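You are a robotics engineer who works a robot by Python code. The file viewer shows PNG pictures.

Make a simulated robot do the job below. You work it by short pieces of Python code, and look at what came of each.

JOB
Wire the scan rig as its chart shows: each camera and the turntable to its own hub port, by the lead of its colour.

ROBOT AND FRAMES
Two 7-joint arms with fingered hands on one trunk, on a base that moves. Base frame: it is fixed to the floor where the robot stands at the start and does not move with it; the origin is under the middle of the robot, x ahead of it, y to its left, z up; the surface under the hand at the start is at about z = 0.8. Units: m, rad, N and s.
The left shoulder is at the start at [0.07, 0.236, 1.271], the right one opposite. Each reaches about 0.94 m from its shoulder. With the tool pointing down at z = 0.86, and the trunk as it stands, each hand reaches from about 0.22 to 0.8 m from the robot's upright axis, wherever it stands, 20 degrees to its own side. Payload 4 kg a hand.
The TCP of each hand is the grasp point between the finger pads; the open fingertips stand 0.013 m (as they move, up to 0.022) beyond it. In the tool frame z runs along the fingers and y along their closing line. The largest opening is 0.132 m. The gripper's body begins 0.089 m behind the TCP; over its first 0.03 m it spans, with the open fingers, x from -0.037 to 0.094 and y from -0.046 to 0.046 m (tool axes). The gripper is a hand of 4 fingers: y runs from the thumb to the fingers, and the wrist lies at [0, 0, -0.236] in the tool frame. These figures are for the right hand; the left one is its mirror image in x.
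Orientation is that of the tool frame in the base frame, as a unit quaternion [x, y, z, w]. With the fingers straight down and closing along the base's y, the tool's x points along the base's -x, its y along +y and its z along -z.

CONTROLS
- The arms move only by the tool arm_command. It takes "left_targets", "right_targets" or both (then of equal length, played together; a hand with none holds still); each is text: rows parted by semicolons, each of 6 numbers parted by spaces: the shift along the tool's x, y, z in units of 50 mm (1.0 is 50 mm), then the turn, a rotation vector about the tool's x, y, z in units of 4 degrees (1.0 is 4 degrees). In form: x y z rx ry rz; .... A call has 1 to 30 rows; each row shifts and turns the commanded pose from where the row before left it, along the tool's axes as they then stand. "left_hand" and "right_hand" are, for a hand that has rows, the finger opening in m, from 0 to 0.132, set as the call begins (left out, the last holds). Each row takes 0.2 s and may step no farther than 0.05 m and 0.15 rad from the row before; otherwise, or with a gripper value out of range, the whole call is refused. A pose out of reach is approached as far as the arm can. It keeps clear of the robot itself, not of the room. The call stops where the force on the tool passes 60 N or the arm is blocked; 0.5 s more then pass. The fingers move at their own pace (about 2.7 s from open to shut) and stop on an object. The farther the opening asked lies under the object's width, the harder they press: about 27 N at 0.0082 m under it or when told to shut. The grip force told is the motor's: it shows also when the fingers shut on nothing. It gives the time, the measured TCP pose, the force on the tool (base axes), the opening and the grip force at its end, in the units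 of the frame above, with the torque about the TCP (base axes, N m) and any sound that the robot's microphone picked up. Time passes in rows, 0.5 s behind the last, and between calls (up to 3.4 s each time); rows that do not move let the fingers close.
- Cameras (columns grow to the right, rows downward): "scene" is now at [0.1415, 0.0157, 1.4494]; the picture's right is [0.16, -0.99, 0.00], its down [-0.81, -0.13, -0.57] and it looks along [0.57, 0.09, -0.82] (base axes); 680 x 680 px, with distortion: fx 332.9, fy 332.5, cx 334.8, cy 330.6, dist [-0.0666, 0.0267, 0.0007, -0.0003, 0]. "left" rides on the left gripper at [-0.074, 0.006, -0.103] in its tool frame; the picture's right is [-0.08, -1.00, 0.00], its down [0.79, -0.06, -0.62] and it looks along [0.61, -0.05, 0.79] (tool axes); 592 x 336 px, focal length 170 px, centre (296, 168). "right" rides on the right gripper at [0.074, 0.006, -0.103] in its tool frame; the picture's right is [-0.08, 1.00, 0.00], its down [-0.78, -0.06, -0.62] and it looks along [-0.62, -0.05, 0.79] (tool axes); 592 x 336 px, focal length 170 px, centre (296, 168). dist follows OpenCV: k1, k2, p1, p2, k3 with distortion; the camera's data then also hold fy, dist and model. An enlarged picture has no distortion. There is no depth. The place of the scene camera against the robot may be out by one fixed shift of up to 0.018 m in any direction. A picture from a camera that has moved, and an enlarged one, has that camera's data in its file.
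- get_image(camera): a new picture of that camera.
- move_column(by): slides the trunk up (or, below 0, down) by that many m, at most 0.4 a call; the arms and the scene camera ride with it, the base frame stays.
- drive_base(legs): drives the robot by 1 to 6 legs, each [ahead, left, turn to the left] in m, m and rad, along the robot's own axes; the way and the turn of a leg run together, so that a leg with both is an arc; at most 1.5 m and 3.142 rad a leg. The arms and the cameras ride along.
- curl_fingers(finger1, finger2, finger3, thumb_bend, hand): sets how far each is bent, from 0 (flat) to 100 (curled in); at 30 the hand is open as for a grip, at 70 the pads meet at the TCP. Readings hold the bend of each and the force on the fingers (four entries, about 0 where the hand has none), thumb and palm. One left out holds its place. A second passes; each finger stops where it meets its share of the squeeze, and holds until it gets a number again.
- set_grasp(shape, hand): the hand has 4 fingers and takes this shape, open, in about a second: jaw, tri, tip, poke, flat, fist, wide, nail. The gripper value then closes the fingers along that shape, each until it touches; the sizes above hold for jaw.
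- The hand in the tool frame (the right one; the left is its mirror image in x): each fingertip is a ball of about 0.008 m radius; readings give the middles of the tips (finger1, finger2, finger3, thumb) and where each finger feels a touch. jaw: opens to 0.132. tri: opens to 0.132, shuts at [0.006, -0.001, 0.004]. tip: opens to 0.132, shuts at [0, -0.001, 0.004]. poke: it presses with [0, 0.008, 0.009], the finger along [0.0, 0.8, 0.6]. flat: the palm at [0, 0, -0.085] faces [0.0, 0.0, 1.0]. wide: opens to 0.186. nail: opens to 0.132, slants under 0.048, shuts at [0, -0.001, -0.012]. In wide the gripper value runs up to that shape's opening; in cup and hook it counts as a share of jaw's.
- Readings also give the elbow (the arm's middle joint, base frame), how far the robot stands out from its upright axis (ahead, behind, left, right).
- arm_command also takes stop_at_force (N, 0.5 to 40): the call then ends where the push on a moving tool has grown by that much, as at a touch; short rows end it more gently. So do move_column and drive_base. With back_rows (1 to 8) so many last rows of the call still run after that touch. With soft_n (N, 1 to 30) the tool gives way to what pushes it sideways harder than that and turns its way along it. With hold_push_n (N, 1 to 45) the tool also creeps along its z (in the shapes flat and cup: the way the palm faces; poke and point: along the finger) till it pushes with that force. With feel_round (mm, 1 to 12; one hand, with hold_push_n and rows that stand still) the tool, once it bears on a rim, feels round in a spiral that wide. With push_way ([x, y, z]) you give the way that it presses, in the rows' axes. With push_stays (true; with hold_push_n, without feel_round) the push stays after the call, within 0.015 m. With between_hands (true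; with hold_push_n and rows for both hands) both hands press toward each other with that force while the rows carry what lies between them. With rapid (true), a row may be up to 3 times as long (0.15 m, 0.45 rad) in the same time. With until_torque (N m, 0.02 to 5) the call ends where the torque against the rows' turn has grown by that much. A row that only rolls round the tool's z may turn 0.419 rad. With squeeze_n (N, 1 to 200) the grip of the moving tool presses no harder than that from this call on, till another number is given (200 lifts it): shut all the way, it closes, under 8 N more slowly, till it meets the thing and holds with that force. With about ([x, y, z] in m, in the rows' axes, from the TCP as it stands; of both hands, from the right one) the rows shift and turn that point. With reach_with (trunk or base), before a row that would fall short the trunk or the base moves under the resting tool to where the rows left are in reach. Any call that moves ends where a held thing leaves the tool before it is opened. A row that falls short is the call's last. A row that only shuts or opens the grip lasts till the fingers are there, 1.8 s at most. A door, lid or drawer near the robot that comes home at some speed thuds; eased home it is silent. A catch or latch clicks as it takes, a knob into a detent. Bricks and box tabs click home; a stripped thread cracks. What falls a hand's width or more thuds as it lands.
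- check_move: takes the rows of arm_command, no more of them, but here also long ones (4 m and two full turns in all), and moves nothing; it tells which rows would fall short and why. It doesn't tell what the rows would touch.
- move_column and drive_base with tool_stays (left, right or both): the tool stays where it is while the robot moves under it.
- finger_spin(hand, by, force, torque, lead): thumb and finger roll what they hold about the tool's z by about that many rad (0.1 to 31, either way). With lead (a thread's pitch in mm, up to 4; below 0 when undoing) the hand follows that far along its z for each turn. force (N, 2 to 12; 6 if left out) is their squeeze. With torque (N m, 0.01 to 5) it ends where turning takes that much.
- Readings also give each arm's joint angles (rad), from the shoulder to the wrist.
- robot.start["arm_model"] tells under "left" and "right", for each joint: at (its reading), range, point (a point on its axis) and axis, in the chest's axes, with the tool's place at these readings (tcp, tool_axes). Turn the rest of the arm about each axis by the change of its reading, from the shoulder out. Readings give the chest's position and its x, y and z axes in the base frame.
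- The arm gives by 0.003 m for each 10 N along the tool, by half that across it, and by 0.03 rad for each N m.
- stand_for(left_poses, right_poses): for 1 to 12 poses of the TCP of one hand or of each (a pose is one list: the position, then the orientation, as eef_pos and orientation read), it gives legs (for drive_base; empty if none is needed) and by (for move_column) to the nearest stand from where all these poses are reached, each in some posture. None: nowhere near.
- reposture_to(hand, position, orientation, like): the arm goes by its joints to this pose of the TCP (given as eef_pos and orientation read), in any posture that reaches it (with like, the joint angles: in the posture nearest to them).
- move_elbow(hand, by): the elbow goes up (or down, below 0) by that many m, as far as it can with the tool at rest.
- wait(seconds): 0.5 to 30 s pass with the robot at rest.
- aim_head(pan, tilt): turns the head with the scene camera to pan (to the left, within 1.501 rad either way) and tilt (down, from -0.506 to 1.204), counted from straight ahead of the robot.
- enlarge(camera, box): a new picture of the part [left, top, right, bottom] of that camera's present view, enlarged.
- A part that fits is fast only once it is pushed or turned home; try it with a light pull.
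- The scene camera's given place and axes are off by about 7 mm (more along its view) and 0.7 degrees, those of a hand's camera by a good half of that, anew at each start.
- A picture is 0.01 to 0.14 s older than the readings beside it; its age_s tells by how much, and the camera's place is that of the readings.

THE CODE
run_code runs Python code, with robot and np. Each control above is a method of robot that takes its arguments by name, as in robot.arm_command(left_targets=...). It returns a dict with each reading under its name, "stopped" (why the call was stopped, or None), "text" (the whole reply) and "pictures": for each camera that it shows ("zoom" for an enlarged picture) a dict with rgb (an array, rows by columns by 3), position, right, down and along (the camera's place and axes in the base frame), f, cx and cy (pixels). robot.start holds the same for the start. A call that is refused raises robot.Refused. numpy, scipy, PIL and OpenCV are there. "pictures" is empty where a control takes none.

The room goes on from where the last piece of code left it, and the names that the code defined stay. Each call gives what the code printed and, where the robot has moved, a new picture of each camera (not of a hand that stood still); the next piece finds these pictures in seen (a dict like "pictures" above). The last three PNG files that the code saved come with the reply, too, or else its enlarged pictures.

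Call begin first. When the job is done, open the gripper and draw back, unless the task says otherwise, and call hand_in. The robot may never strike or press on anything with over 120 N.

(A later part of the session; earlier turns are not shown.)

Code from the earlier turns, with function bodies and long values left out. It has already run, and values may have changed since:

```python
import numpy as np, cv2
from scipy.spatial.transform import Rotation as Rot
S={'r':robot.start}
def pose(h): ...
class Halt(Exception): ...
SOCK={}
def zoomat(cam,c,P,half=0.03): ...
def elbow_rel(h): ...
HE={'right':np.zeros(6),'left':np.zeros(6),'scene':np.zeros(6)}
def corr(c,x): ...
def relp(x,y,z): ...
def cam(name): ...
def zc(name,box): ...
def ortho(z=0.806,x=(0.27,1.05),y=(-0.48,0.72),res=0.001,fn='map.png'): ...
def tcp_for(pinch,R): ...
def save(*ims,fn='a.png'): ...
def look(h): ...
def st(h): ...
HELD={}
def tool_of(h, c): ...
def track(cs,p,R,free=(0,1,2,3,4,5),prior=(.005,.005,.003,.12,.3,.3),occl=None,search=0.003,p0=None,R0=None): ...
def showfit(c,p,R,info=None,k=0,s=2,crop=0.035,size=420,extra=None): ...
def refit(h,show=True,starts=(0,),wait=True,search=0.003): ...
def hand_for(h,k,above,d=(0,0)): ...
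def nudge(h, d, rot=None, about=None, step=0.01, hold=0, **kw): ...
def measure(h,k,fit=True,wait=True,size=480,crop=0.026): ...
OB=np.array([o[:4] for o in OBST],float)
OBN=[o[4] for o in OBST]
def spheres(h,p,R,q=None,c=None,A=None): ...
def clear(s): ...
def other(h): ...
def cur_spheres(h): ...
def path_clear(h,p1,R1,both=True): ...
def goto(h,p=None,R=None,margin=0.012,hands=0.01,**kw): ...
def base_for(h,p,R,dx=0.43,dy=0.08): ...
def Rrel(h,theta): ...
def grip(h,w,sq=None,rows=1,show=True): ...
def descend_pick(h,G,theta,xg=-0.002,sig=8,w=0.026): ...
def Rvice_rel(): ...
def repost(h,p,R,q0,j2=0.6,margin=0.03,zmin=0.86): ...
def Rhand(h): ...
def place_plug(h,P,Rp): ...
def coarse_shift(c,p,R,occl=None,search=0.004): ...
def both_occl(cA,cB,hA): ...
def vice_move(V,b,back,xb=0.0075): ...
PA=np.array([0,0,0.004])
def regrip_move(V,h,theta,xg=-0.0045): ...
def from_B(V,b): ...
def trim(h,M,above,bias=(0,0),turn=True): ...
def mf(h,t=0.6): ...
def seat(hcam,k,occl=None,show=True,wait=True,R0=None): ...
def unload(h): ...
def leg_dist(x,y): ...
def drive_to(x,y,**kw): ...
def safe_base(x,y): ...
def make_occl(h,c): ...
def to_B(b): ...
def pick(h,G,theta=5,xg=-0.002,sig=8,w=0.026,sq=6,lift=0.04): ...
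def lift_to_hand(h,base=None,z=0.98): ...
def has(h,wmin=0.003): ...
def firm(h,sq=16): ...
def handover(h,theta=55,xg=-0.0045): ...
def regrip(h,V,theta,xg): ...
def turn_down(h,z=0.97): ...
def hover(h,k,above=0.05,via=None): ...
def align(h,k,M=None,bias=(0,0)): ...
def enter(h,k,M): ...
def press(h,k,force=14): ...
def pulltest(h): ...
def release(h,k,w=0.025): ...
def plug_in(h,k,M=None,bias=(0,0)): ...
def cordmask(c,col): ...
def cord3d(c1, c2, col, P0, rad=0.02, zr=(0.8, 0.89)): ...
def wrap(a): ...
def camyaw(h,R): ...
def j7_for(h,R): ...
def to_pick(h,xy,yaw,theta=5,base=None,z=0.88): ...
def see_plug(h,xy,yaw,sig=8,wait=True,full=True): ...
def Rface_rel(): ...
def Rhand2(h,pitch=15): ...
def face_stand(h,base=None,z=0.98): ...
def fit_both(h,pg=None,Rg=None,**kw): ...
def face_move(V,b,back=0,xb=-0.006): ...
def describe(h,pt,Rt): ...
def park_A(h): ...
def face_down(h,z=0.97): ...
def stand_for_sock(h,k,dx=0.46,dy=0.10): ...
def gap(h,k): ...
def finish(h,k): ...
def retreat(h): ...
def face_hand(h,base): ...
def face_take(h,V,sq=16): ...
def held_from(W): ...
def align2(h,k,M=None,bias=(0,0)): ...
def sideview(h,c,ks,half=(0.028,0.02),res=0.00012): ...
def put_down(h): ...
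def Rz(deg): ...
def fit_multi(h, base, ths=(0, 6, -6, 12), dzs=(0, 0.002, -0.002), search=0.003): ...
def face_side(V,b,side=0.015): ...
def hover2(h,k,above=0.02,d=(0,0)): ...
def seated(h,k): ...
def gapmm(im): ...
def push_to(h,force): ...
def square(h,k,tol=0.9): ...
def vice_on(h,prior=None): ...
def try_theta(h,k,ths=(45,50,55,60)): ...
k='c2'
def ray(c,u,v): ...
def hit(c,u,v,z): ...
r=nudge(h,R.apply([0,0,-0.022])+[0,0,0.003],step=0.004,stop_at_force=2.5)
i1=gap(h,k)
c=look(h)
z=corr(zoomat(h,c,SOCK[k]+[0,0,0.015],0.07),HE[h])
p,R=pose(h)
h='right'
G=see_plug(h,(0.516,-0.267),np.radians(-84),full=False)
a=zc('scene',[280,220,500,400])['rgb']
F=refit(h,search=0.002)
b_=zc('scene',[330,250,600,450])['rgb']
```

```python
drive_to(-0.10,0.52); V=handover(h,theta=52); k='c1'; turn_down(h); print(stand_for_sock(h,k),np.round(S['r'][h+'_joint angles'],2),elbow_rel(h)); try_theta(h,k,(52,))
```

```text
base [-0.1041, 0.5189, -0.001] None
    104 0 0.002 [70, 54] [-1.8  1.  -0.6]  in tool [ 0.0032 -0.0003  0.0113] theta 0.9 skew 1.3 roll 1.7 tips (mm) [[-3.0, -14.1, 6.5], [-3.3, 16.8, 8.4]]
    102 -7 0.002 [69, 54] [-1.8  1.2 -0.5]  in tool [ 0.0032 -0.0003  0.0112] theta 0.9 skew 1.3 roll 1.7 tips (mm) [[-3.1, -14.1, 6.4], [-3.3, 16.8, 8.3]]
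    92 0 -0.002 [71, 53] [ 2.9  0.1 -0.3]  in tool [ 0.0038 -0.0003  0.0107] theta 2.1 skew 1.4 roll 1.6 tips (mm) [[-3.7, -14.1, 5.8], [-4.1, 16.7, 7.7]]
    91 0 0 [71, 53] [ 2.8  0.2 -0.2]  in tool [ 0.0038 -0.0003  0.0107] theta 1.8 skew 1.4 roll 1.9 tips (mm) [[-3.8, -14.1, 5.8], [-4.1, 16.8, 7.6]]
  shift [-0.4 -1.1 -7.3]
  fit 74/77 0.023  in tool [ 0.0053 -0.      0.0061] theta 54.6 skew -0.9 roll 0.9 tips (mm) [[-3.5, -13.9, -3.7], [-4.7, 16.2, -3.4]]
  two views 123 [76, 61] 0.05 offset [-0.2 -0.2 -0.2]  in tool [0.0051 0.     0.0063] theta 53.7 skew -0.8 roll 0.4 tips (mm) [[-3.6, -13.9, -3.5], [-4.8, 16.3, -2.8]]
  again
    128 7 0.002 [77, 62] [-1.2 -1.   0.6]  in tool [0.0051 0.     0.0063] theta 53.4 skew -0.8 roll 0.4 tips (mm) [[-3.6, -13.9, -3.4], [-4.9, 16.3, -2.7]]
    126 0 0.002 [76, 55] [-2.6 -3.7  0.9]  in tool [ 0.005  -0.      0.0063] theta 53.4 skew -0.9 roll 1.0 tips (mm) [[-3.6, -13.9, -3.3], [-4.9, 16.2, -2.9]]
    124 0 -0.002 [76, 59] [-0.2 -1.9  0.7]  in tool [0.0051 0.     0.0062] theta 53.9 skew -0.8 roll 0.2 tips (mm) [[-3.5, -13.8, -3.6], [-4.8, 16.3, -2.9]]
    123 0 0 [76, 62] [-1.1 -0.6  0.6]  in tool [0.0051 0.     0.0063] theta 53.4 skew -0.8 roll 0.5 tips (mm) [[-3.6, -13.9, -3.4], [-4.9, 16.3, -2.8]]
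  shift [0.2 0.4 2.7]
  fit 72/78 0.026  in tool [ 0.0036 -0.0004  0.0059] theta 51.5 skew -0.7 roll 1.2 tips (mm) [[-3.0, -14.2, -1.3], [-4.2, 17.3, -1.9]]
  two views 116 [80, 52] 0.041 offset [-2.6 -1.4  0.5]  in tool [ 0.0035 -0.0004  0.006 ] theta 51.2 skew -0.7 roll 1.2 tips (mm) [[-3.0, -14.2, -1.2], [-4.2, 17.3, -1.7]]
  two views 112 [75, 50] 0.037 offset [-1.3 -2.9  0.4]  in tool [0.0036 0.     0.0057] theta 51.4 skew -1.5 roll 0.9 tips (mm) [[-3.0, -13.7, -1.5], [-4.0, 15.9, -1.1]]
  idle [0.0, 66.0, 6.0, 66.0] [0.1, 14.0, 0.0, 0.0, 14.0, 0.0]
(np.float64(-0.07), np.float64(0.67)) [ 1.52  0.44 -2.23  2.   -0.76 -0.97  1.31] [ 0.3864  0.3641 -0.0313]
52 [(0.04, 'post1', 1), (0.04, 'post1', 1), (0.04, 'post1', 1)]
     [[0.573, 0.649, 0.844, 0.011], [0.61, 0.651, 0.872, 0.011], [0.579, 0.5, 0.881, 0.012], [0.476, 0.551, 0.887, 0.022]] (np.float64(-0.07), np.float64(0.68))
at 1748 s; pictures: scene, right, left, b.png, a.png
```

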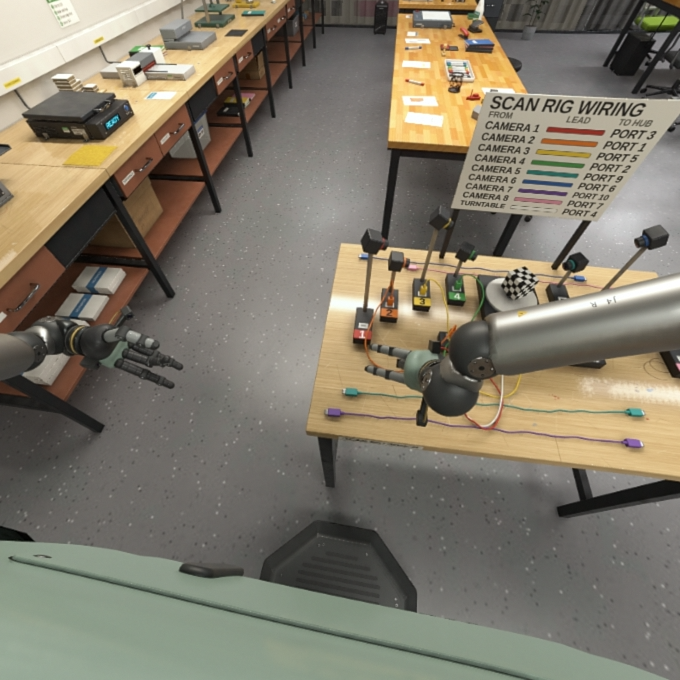

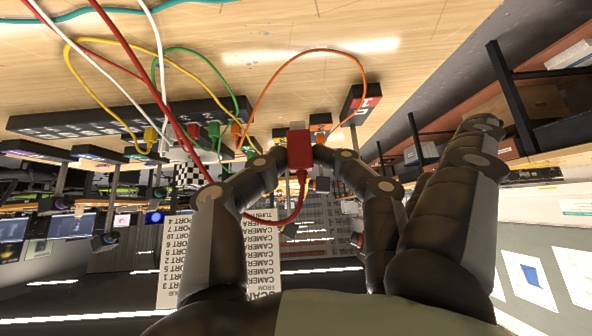

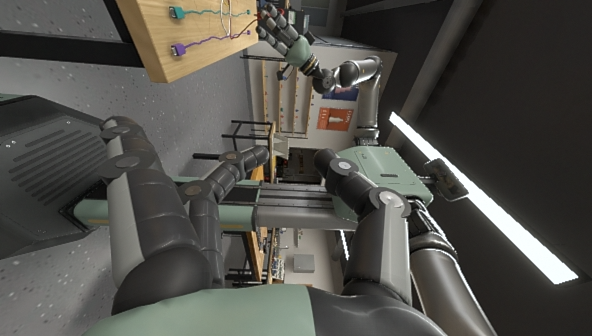

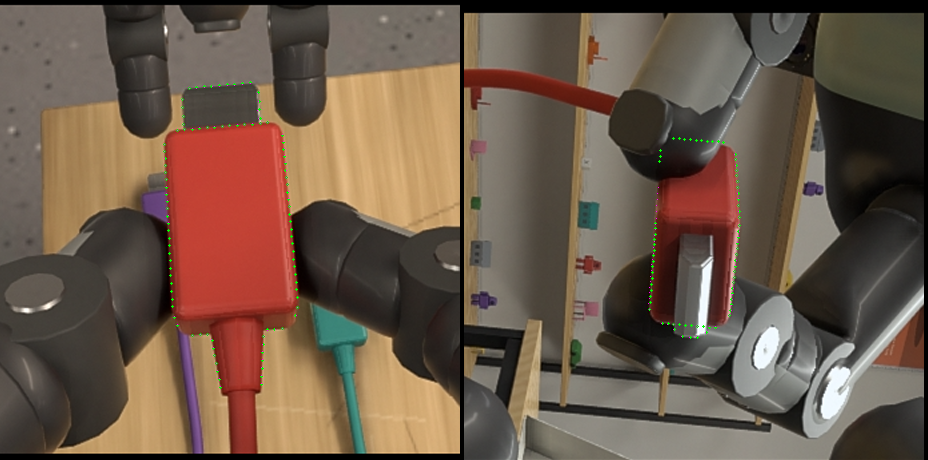

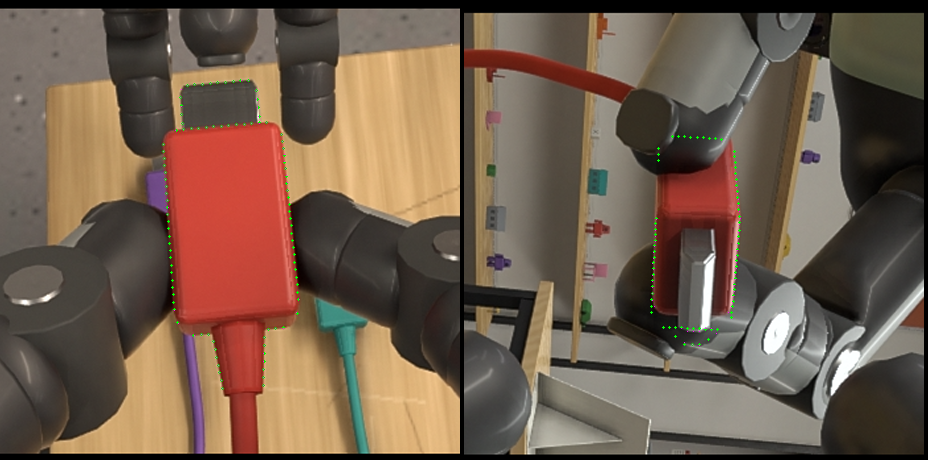

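```python
c=cam('scene'); z=corr(zc('scene',[60,380,160,480]),HE['scene']); z2=corr(zc('scene',[130,250,230,350]),HE['scene'])
print([np.round(hit(c,u,v,0.0),2) for (u,v) in ((101,429),(173,295),(222,209))]); s=cur_spheres('left'); print('left arm y max',(s[:,1]+s[:,3]).max())
drive_to(-0.07,0.61); goto(h,*hand_for(h,k,0.06,d=(-0.05,0)),step=0.015); goto(h,*hand_for(h,k,0.022),step=0.012); print(mf(h,0.5),np.round(S['r'][h+'_joint angles'],2),elbow_rel(h))
M=measure(h,k); c=M['c']; z=corr(zoomat(h,c,SOCK[k]+[0,0,0.02],0.06),HE[h]); save(z['rgb'][::-1,::-1],M['im'])
```

```text
[array([0.4 , 1.75, 0.  ]), array([1.26, 1.78, 0.  ]), array([2.17, 1.8 , 0.  ])]
left arm y max 1.2026969311069522
base [-0.0701, 0.6103, 0.005] None
[-0.25  0.01 -0.53] [ 1.3   0.24 -2.16  1.28 -0.45 -0.63  0.9 ] [ 0.393   0.2907 -0.1089]
  fit 75/75 0.038  in tool [0.0036 0.     0.0059] theta 50.8 skew -1.7 roll 2.2 tips (mm) [[-3.2, -13.7, -1.0], [-4.2, 15.9, -1.2]]
  tip-slot mm [ 1.   0.2 22.3] turn needed [ 0.3 -0.6  1.2] | frame {'n': [18, 0, 18, 18], 'med': 0.031} [-0.2 -1.5  0.1] F [-0.09, -0.13, 0.14]
at 1757 s; pictures: scene, right, left, a.png
```

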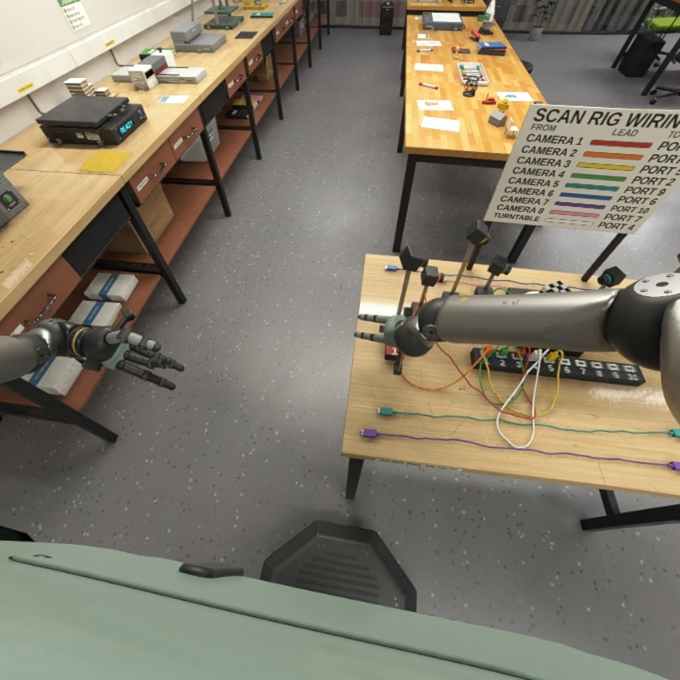

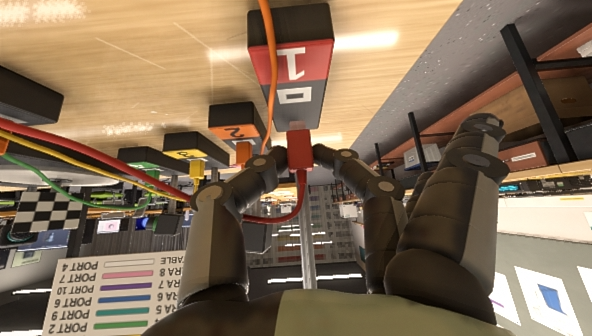

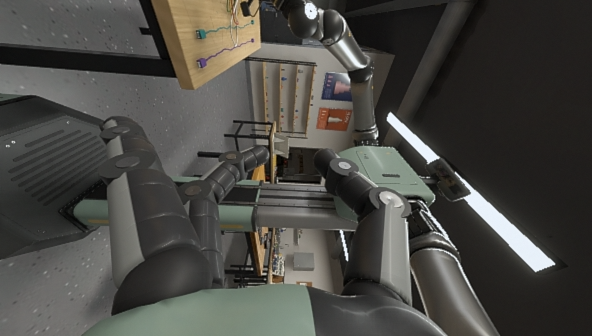

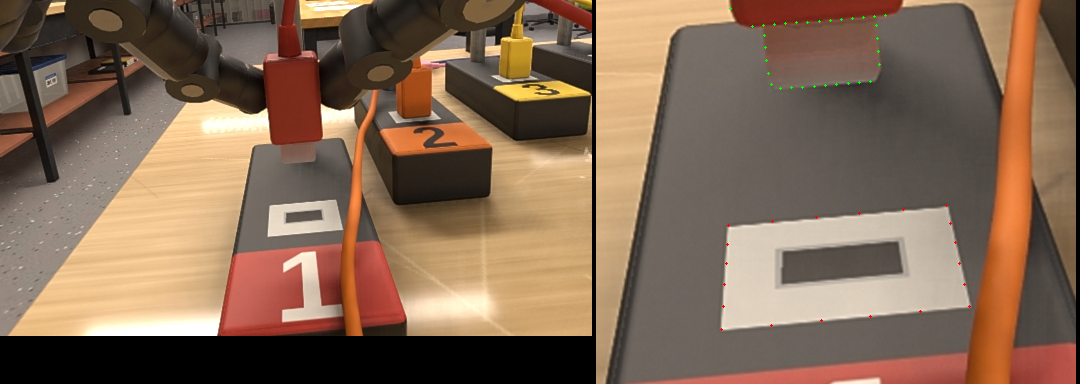

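```python
plug_in(h,k,M)
```

```text
fit 76/76 0.034  in tool [0.0035 0.     0.006 ] theta 50.3 skew -1.7 roll 1.9 tips (mm) [[-3.3, -13.7, -1.0], [-4.2, 15.9, -1.0]]
  tip-slot mm [-0.2 -0.7 10.4] turn needed [ 0.4 -0.5  0.2] | frame {'n': [18, 5, 16, 18], 'med': 0.038} [-0.5  0.   1.2] F [-0.39, -0.07, 0.03]
  fit 74/76 0.022  in tool [0.0035 0.     0.0062] theta 51.9 skew -1.7 roll 1.5 tips (mm) [[-3.4, -13.7, -1.1], [-4.3, 15.9, -0.9]]
  tip-slot mm [1.1 0.5 2.3] turn needed [-0.2  1.5 -0.3] | frame {'n': [18, 4, 16, 18], 'med': 0.013} [-0.  -1.9 -0.8] F [0.1, 0.18, 0.51]
  fit 73/77 0.027  in tool [0.0035 0.     0.0061] theta 50.2 skew -1.7 roll 1.3 tips (mm) [[-3.3, -13.7, -1.0], [-4.3, 16.0, -0.8]]
  tip-slot mm [-0.4  0.1  1.3] turn needed [-0.1 -0.4 -0.5] | frame {'n': [18, 0, 16, 18], 'med': 0.018} [-0.1 -0.4 -0.6] F [-0.63, 0.01, -0.18]
  tip-slot mm [-0.6  0.7 -2.4] turn needed [-0.2 -0.3 -0.5] | frame {'n': [18, 1, 15, 18], 'med': 0.012} [0.6 0.4 0.1] F [0.25, -0.51, 0.84]
  tip-slot mm [  1.7   0.7 -10.3] turn needed [-0.2  0.4 -0.3] | frame {'n': [18, 1, 14, 9], 'med': 0.01} [-0.8 -0.8 -0.2] F [-2.44, -2.81, 10.42]
  pull [-1.58  1.34 -2.08]
  tip-slot mm [  1.2  -0.  -10.5] turn needed [-0.4  0.4  0.1] | frame {'n': [18, 1, 15, 6], 'med': 0.014} [ 0.4 -0.9  0.1] F [-0.21, -0.02, 10.81]
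at 1790 s; pictures: scene, right, a.png
```

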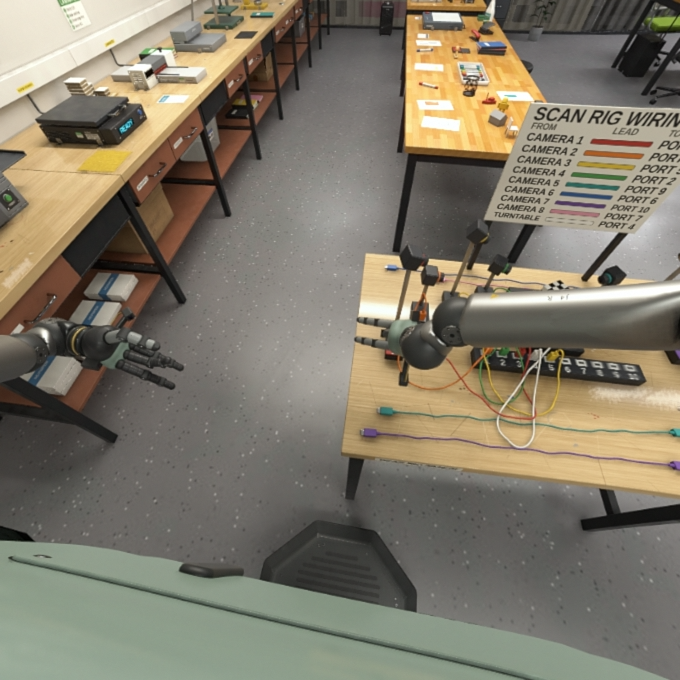

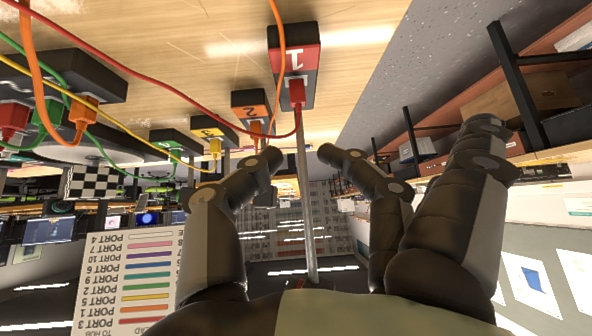

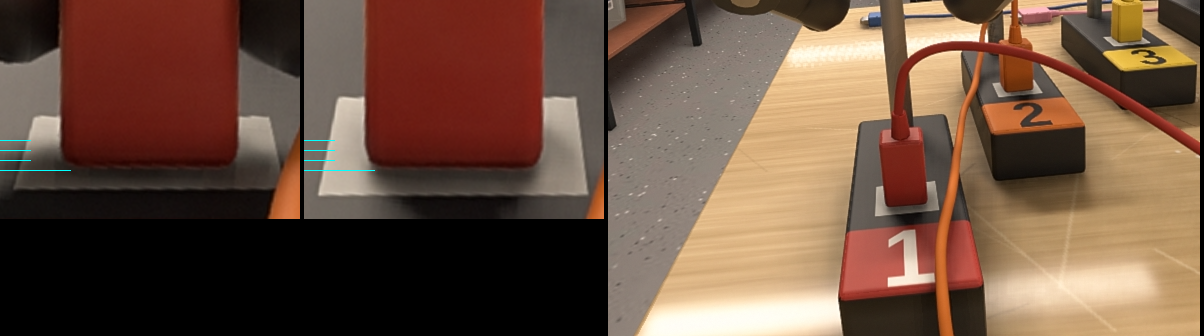

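```python
p,R=pose(h); goto(h,[0.50,0.52,1.02],R); drive_to(-0.04,0.36); goto(h,relp(0.40,-0.45,1.08)); drive_to(0.06,0.14)
o=ortho(x=(0.28,1.05),y=(-0.45,0.68))
for i,n in enumerate(OBN):
    if n.startswith('head'): OB[i,0]-=0.009; print(n,OB[i].round(3))
print(sorted(set(OBN)))
```

```text
base [-0.0372, 0.3583, -0.004] None
base [0.0582, 0.1416, 0.003] None
head1 [0.657 0.551 1.08  0.038]
head2 [0.744 0.484 0.945 0.038]
head3 [0.802 0.391 1.07  0.038]
head4 [0.842 0.288 0.935 0.038]
head5 [ 0.852 -0.033  0.935  0.038]
head6 [ 0.819 -0.139  1.07   0.038]
head7 [ 0.768 -0.236  0.95   0.038]
head8 [ 0.685 -0.309  1.085  0.038]
['chart', 'chartleg', 'cube', 'head1', 'head2', 'head3', 'head4', 'head5', 'head6', 'head7', 'head8', 'post1', 'post2', 'post3', 'post4', 'post5', 'post6', 'post7', 'post8']
at 1800 s; pictures: scene, right, left, map.png
```

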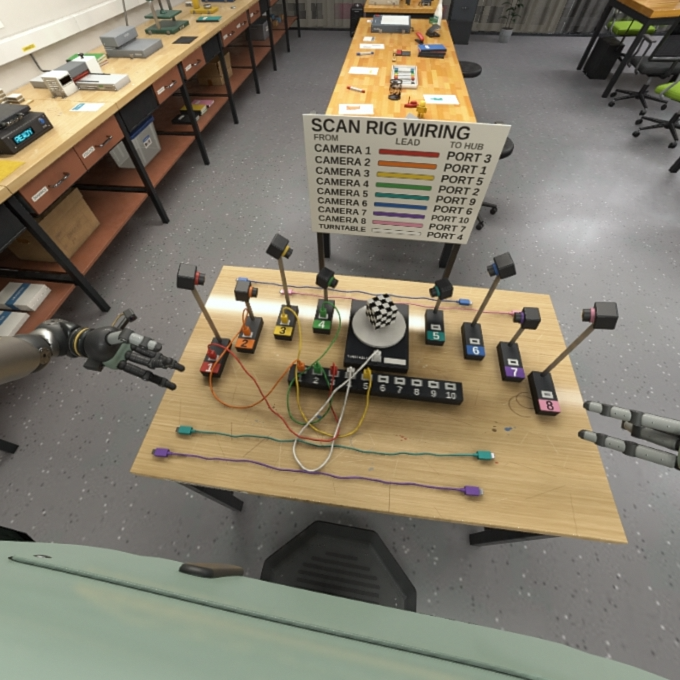

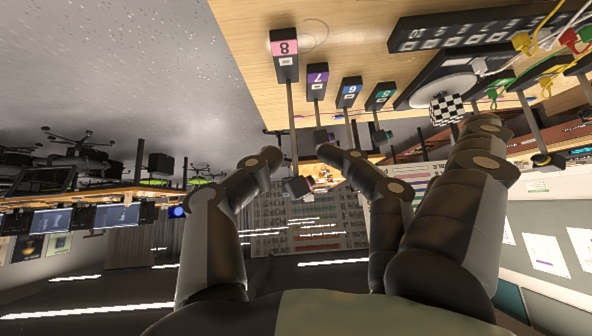

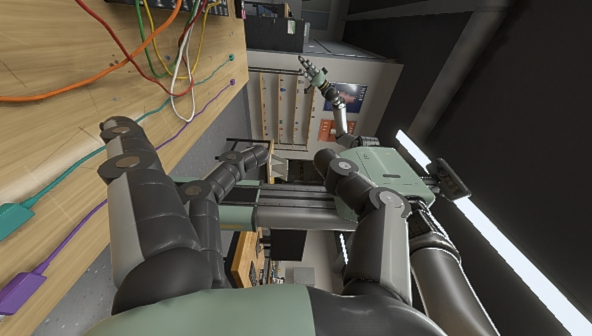

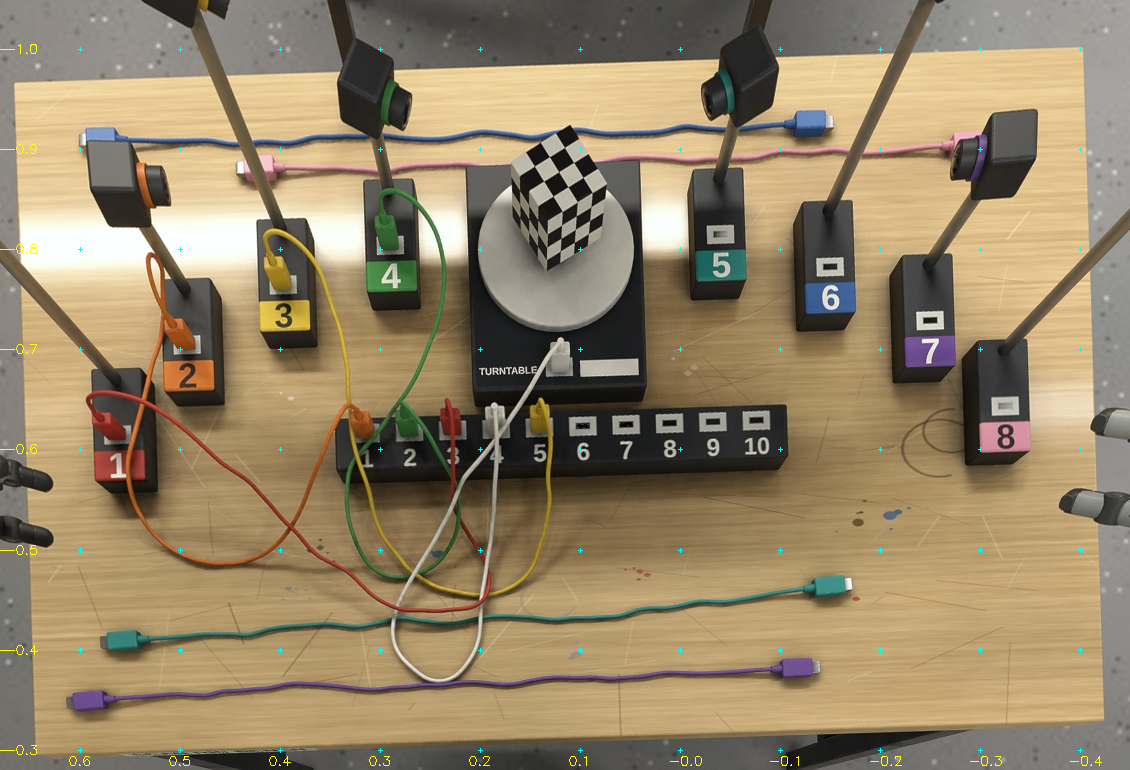

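```python
drive_to(-0.10,0.30); to_B('right'); h='left'; to_pick(h,(0.41,0.555),np.radians(92)); G=see_plug(h,(0.41,0.555),np.radians(92),full=False); F=pick(h,G,xg=0.006); HP=held_from(F)
```

```text
base [-0.0969, 0.2992, -0.007] None
base [-0.084, 0.4024, -0.001] None
  q [ 1.43  0.35 -2.16  1.51 -1.01 -0.13 -0.35] elbow [ 0.3959  0.3309 -0.0597]
  plug [0.4096 0.5543 0.8052] yaw 94.4 fit 81/102 0.043
  plug [0.4095 0.5547 0.8052] yaw 94.5 fit 77/99 0.043
  touch True [-0.32 -0.25  0.  ] None
  plug [0.4096 0.5549 0.8052] yaw 94.5 fit 77/97 0.043
  in tool [0.0065 0.0001 0.0099] theta 4.9 skew 0.0 roll -0.0 tips (mm) [[5.9, 20.9, 5.3], [6.5, -23.5, 6.2]]
  grip left t 1824.8 w 0.0145 g 5.9 tips [0.0005, 0.0152, 0.006] [0.0003, -0.0157, 0.0035] ff [0.0, 5.6, 0.0, 0.1, 5.6, 0.1] F [-0.2, 0.2, 1.0]
  fit 50/70 0.022  in tool [ 0.007  -0.0001  0.0096] theta 0.6 skew 0.1 roll 1.0 tips (mm) [[6.4, 15.3, 4.0], [6.6, -15.7, 5.9]]
at 1827 s; pictures: scene, right, left, a.png
```

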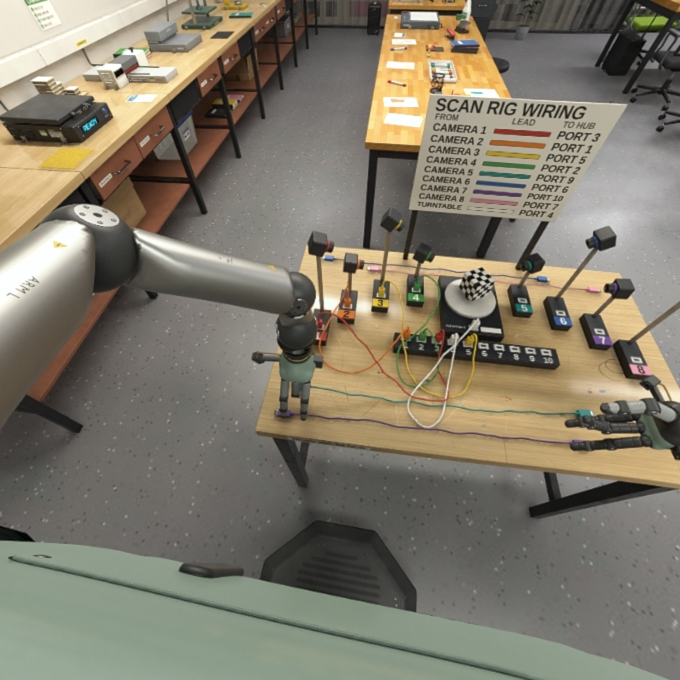

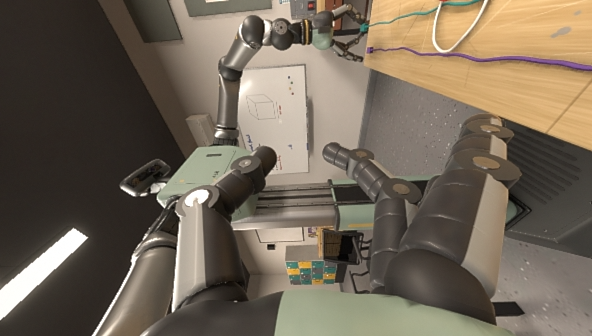

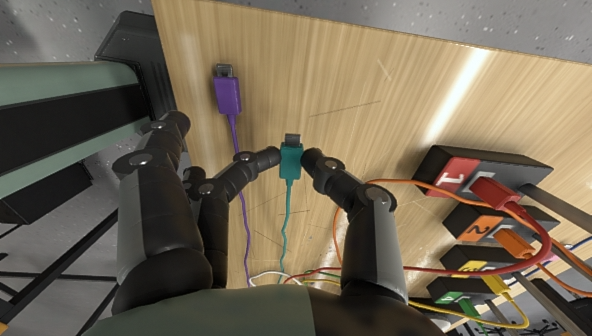

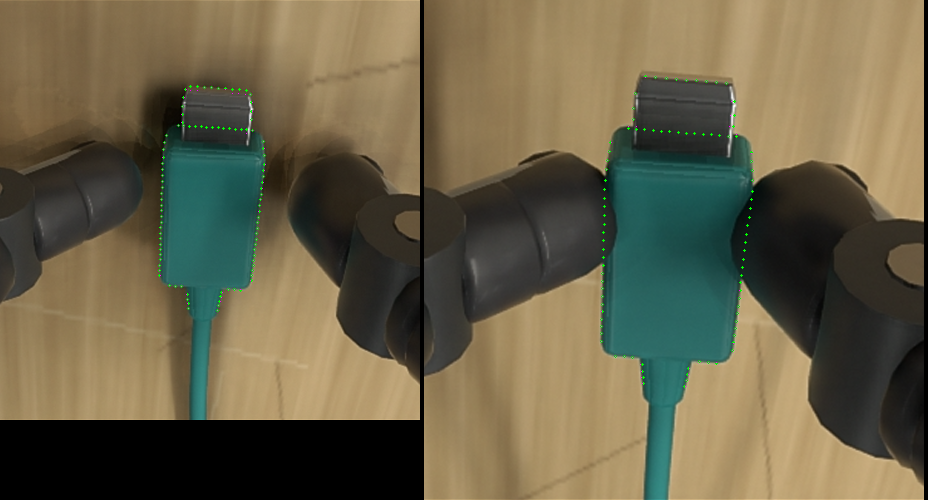

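```python
goto(h,*place_plug(h,[0.38,0.535,0.92],Rz(95)),step=0.01); bx,by,_=S['r']['robot x, y, heading']
drive_to(bx-0.12,by-0.025); drive_to(bx-0.24,by-0.075); st(h); a=zc('scene',[270,230,560,420])['rgb']; save(a)
```

```text
base [-0.206, 0.3758, 0.001] None
base [-0.3245, 0.326, 0.004] None
  pinch [0.1393 0.4655 0.925 ] tips [0.0005, 0.0152, 0.006] [0.0003, -0.0157, 0.0035] ff [0.0, 5.6, 0.1, 0.1, 5.7, 0.0] F [0.1, -0.5, -0.2] touch [None, [-0.0009, 0.0092, 0.0047], None, [0.0001, -0.0093, 0.0038]]
at 1835 s; pictures: scene, right, left, a.png
```

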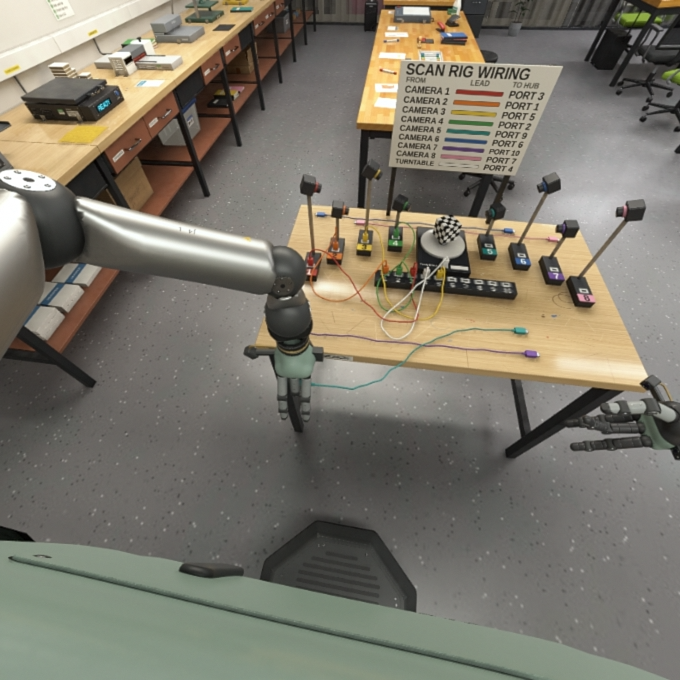

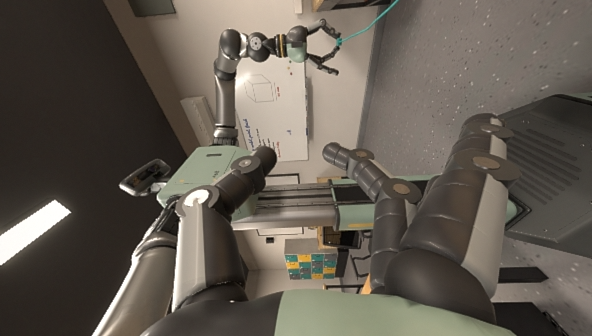

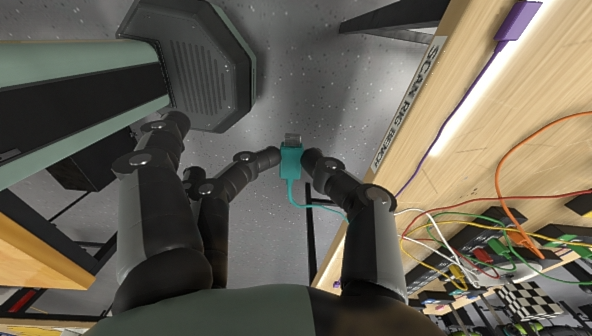

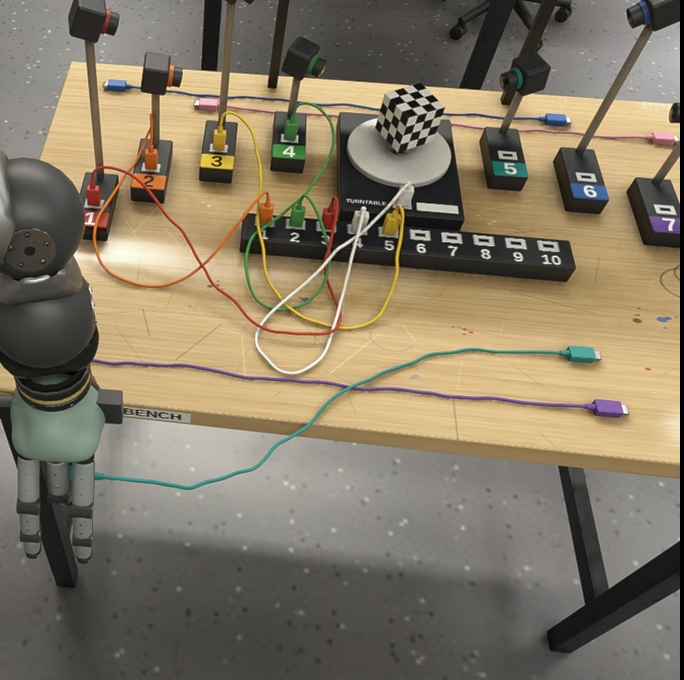

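```python
goto(h,*place_plug(h,relp(0.48,0.03,0.98),Rhand2(h)),step=0.012); drive_to(-0.15,0.22)
def face_ready(h,prior):
    b=other(h); pt,Rt=prior; p,R=pose(h); pg,Rg=p+R.apply(pt),R*Rt; RB=Rg*Rface_rel()
    grip(b,0.034,show=False)
    goto(b,tcp_for(pg+Rg.apply([-0.13,0,0]),RB),RB,hands=0.005); goto(b,tcp_for(pg+Rg.apply([-0.065,0,0]),RB),RB,hands=-0.005,step=0.02)
    V=fit_multi(h,prior,ths=(0,6,-6),dzs=(0,-0.002,0.002)); save(*V['ims'],fn='b.png'); HELD[h]=V['inA']
    if V['info']['inl']<72: raise Halt('poor two-view fit')
    face_side(V,b)
    V2=fit_multi(h,HELD[h],ths=(0,5,-5),dzs=(0,-0.002)); loc=V2['inB'][1].inv().apply(PA-V2['inB'][0]); print('  pinch in plug frame',(loc*1000).round(1)); save(*V2['ims'])
    e=loc-[-0.006,0,0]
    if np.linalg.norm(e)>0.005: raise Halt('face approach off')
    if np.linalg.norm(e)>0.0012: nudge(b,-0.6*V2['R'].apply(e))
    return V2
V2=face_ready(h,HP)
```

```text
base [-0.1484, 0.2194, 0.0] None
    93 0 -0.002 [58, 39] [ 1.9 -1.1 -0.7]  in tool [ 0.0065 -0.0001  0.0101] theta 0.9 skew -0.1 roll 0.9 tips (mm) [[6.0, 15.3, 4.4], [6.1, -15.7, 6.4]]
    93 6 0.002 [60, 47] [ 1.9  0.8 -1.3]  in tool [ 0.0067 -0.0001  0.0102] theta 1.1 skew -0.1 roll 1.5 tips (mm) [[6.1, 15.2, 4.7], [6.2, -15.7, 6.4]]
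    91 0 0 [59, 39] [ 1.9 -0.9 -0.8]  in tool [ 0.0066 -0.0001  0.0101] theta 0.9 skew -0.0 roll 0.9 tips (mm) [[6.0, 15.3, 4.4], [6.2, -15.7, 6.5]]
    82 -6 0 [58, 48] [ 0.7  0.9 -1.4]  in tool [ 0.0065 -0.0001  0.0095] theta -2.6 skew -0.2 roll 0.0 tips (mm) [[6.1, 15.3, 3.2], [6.5, -15.6, 5.7]]
    74 0 0 [45, 33] [ 2.6 -0.1  0.4]  in tool [ 0.0067 -0.0002  0.0087] theta 0.6 skew -0.3 roll 1.3 tips (mm) [[6.1, 15.3, 3.1], [6.4, -15.6, 4.9]]
    73 0 -0.002 [45, 33] [ 2.6 -0.   0.4]  in tool [ 0.0066 -0.0001  0.0086] theta 0.6 skew -0.3 roll 1.3 tips (mm) [[6.0, 15.3, 3.0], [6.4, -15.6, 4.8]]
    63 -5 0 [45, 23] [-5.5  9.9 -3.2]  in tool [ 0.006  -0.0002  0.0091] theta 0.5 skew -0.2 roll 1.6 tips (mm) [[5.5, 15.3, 3.6], [5.7, -15.7, 5.3]]
    59 5 0 [57, 31] [ 1.5  1.3 -1.5]  in tool [ 0.0078 -0.0002  0.0086] theta 8.1 skew 0.3 roll 3.9 tips (mm) [[7.0, 15.1, 4.6], [6.7, -15.9, 5.1]]
  pinch in plug frame [-6.1 -0.1 -0.6]
at 1854 s; pictures: scene, right, left, b.png, a.png
```

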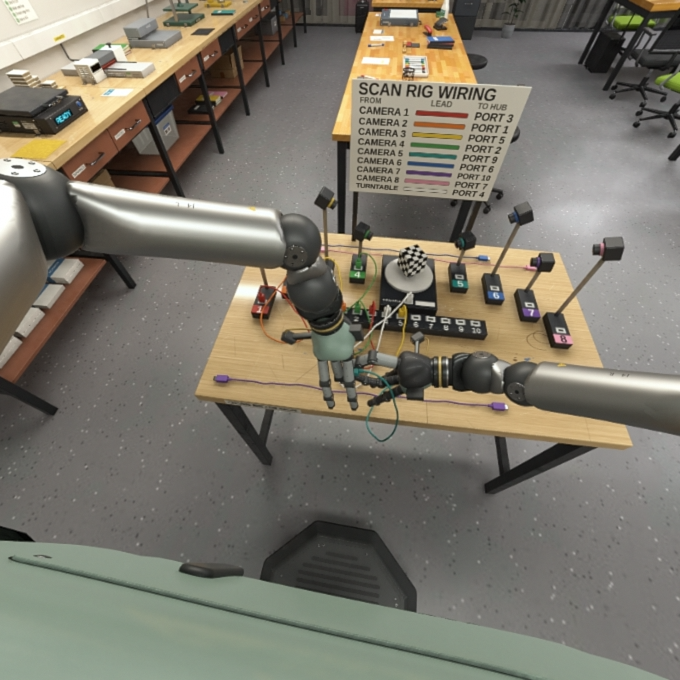

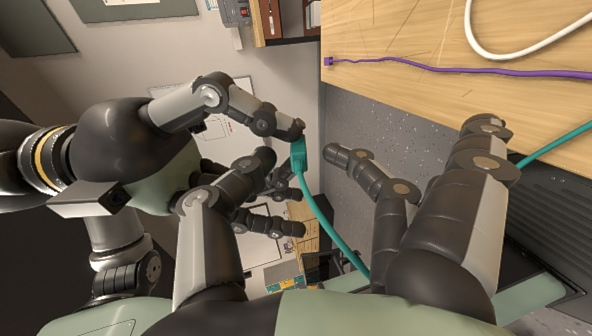

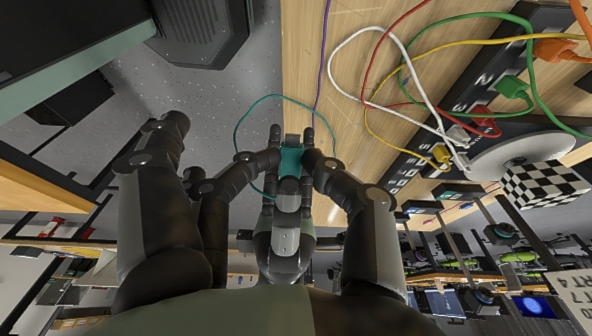

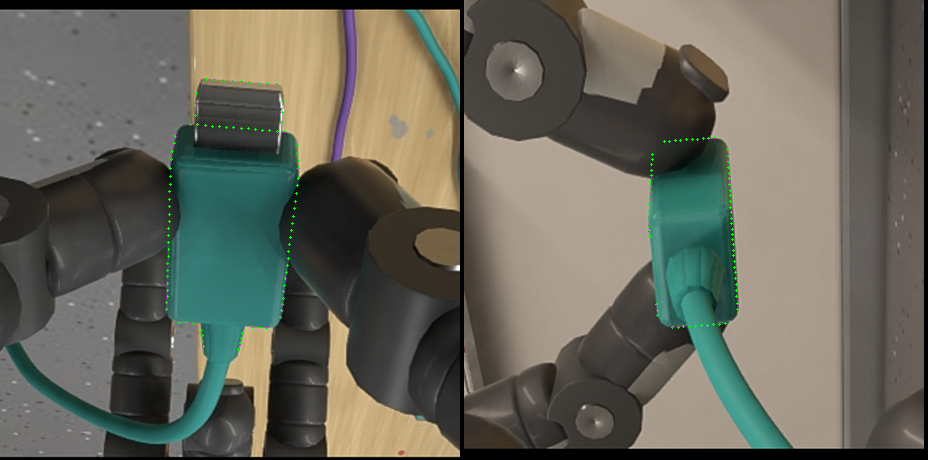

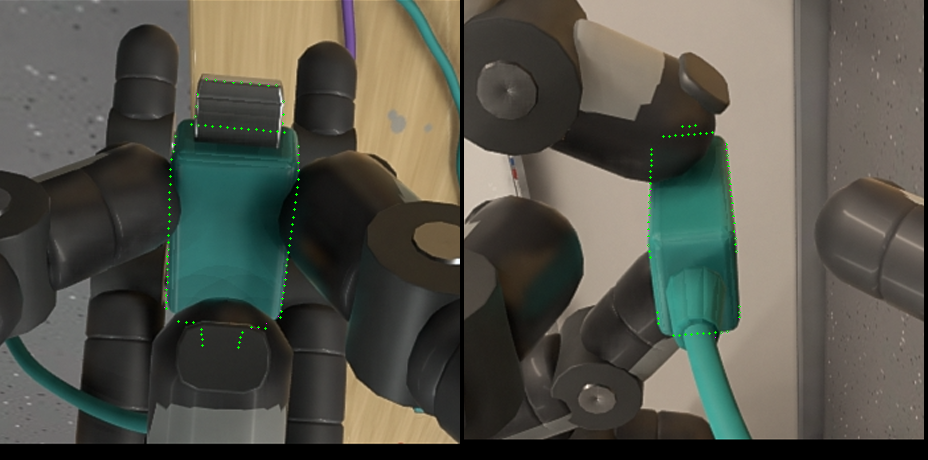

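```python
b=other(h); W=face_take(h,V2); t=np.array(S['r'][b+'_fingertips']); print('  tips apart',round(t[1,1]-t[3,1],4))
h='right'; drive_to(-0.12,0.15); face_down(h); F=refit(h,search=0.001); save(W['im'],F['im'])
```

```text
idle [2.0, 69.0, 2.0, 67.0] [0.0, 14.4, 0.1, 0.0, 14.3, 0.0]
  fit 40/50 0.039  face grip: pinch in plug (mm) [-6.2 -0.6  0.9] axis lean x,y -3.6 -2.9 twist 0.6
  tips apart 0.0251
base [-0.1215, 0.1511, -0.005] None
  q [ 1.54  0.27 -1.95  1.57 -1.26 -0.   -0.29] elbow [ 0.407   0.2992 -0.0184]
  fit 40/52 0.033  face grip: pinch in plug (mm) [-6.6  0.6  0.9] axis lean x,y 0.6 -3.6 twist 0.3
at 1881 s; pictures: scene, right, left, a.png
```

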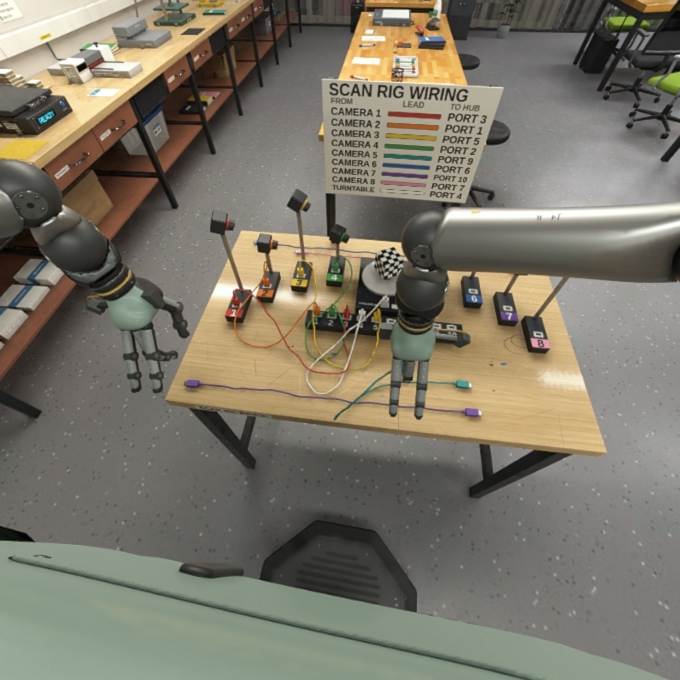

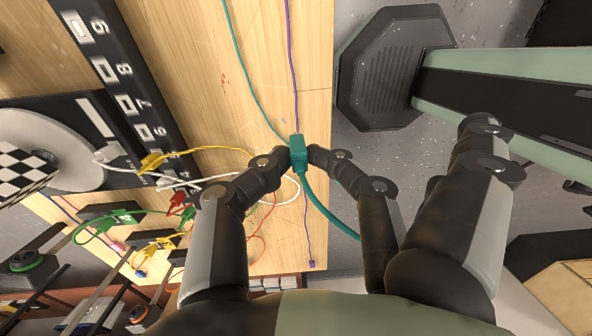

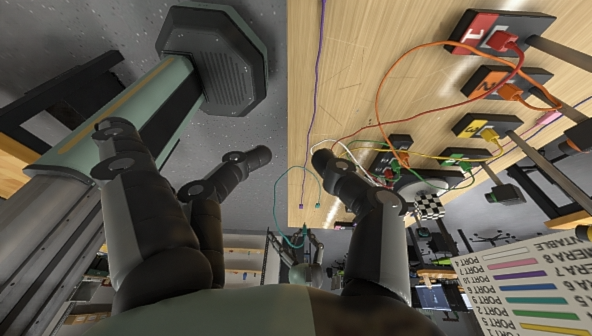

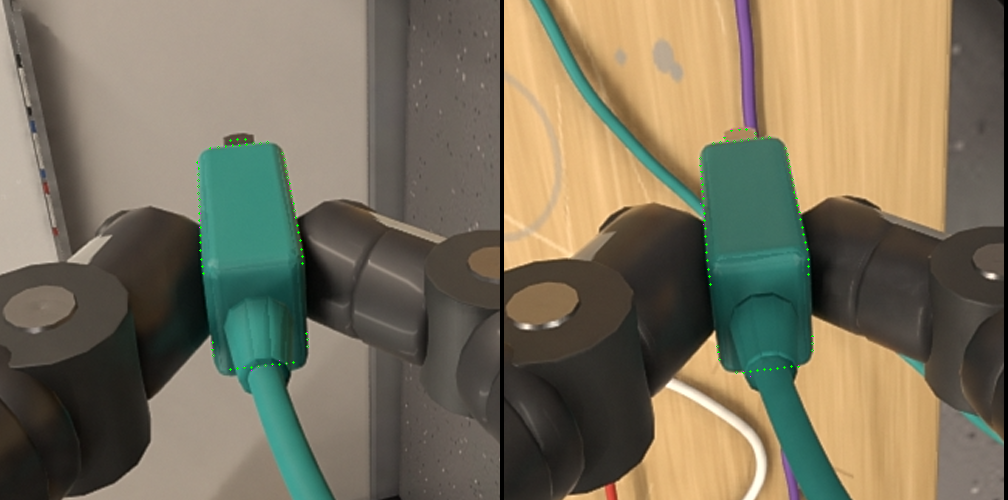

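```python
def refit_face(h,leans=(0,3,-3,6,-6),show=True):
    c=look(h); p,R=tool_of(h,c); pt,Rt=HELD[h]; pg,Rg=p+R.apply(pt),R*Rt
    z=corr(zoomat(h,c,pg,0.034),HE[h]); oc=make_occl(h,c); piv=p+R.apply(PA); res=[]
    for d in leans:
        Q=Rot.from_rotvec(Rg.apply([0,0,np.radians(d)])); p_,R_,info=track([z],piv+Q.apply(pg-piv),Q*Rg,occl=oc,search=0.0015); res.append((info['inl']-50*info['med'],d,p_,R_,info))
    for sc,d,p_,R_,info in res: print('   ',d,'%d/%d'%(info['inl'],info['tot']),info['med'],end=''); describe(h,R.inv().apply(p_-p),R.inv()*R_)
    res.sort(key=lambda a:-a[0]); sc,d,p_,R_,info=res[0]; HELD[h]=(R.inv().apply(p_-p),R.inv()*R_); print('  best',d)
    im=showfit(z,p_,R_,info,crop=0.033,size=500)
    if show: save(im,fn='c.png')
    return dict(p=p_,R=R_,tool=(p,R),im=im,res=res)
k='p9'; print(stand_for_sock(h,k)); drive_to(*stand_for_sock(h,k)); M=hover2(h,k,0.02); Ff=refit_face(h)
```

```text
(np.float64(0.1), np.float64(0.11))
base [0.1035, 0.1081, 0.005] None
  q [ 1.38  0.38 -2.02  1.39 -1.05 -0.03 -0.57] elbow [ 0.3911  0.3418 -0.0758]
  tip-slot mm [ 2.3  0.2 20.7] turn needed [ 0.2  0.  -0.2] | frame {'n': [2, 16, 18, 18], 'med': 0.013} [-0.7  0.1 -0.2] F [0.05, -0.34, -0.4]
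    0 37/47 0.04  face grip: pinch in plug (mm) [-4.7 -1.9  0.9] axis lean x,y -5.3 -3.6 twist 0.3
    3 39/50 0.025  face grip: pinch in plug (mm) [-4.1 -1.2  0.9] axis lean x,y -1.2 -3.8 twist 0.0
    -3 37/47 0.041  face grip: pinch in plug (mm) [-4.7 -1.9  0.9] axis lean x,y -5.3 -3.6 twist 0.3
    6 39/50 0.026  face grip: pinch in plug (mm) [-4.1 -1.2  0.9] axis lean x,y -1.2 -3.8 twist 0.0
    -6 37/47 0.041  face grip: pinch in plug (mm) [-4.7 -1.9  0.9] axis lean x,y -5.3 -3.7 twist 0.3
  best 3
at 1888 s; pictures: scene, right, left, a.png, c.png
```

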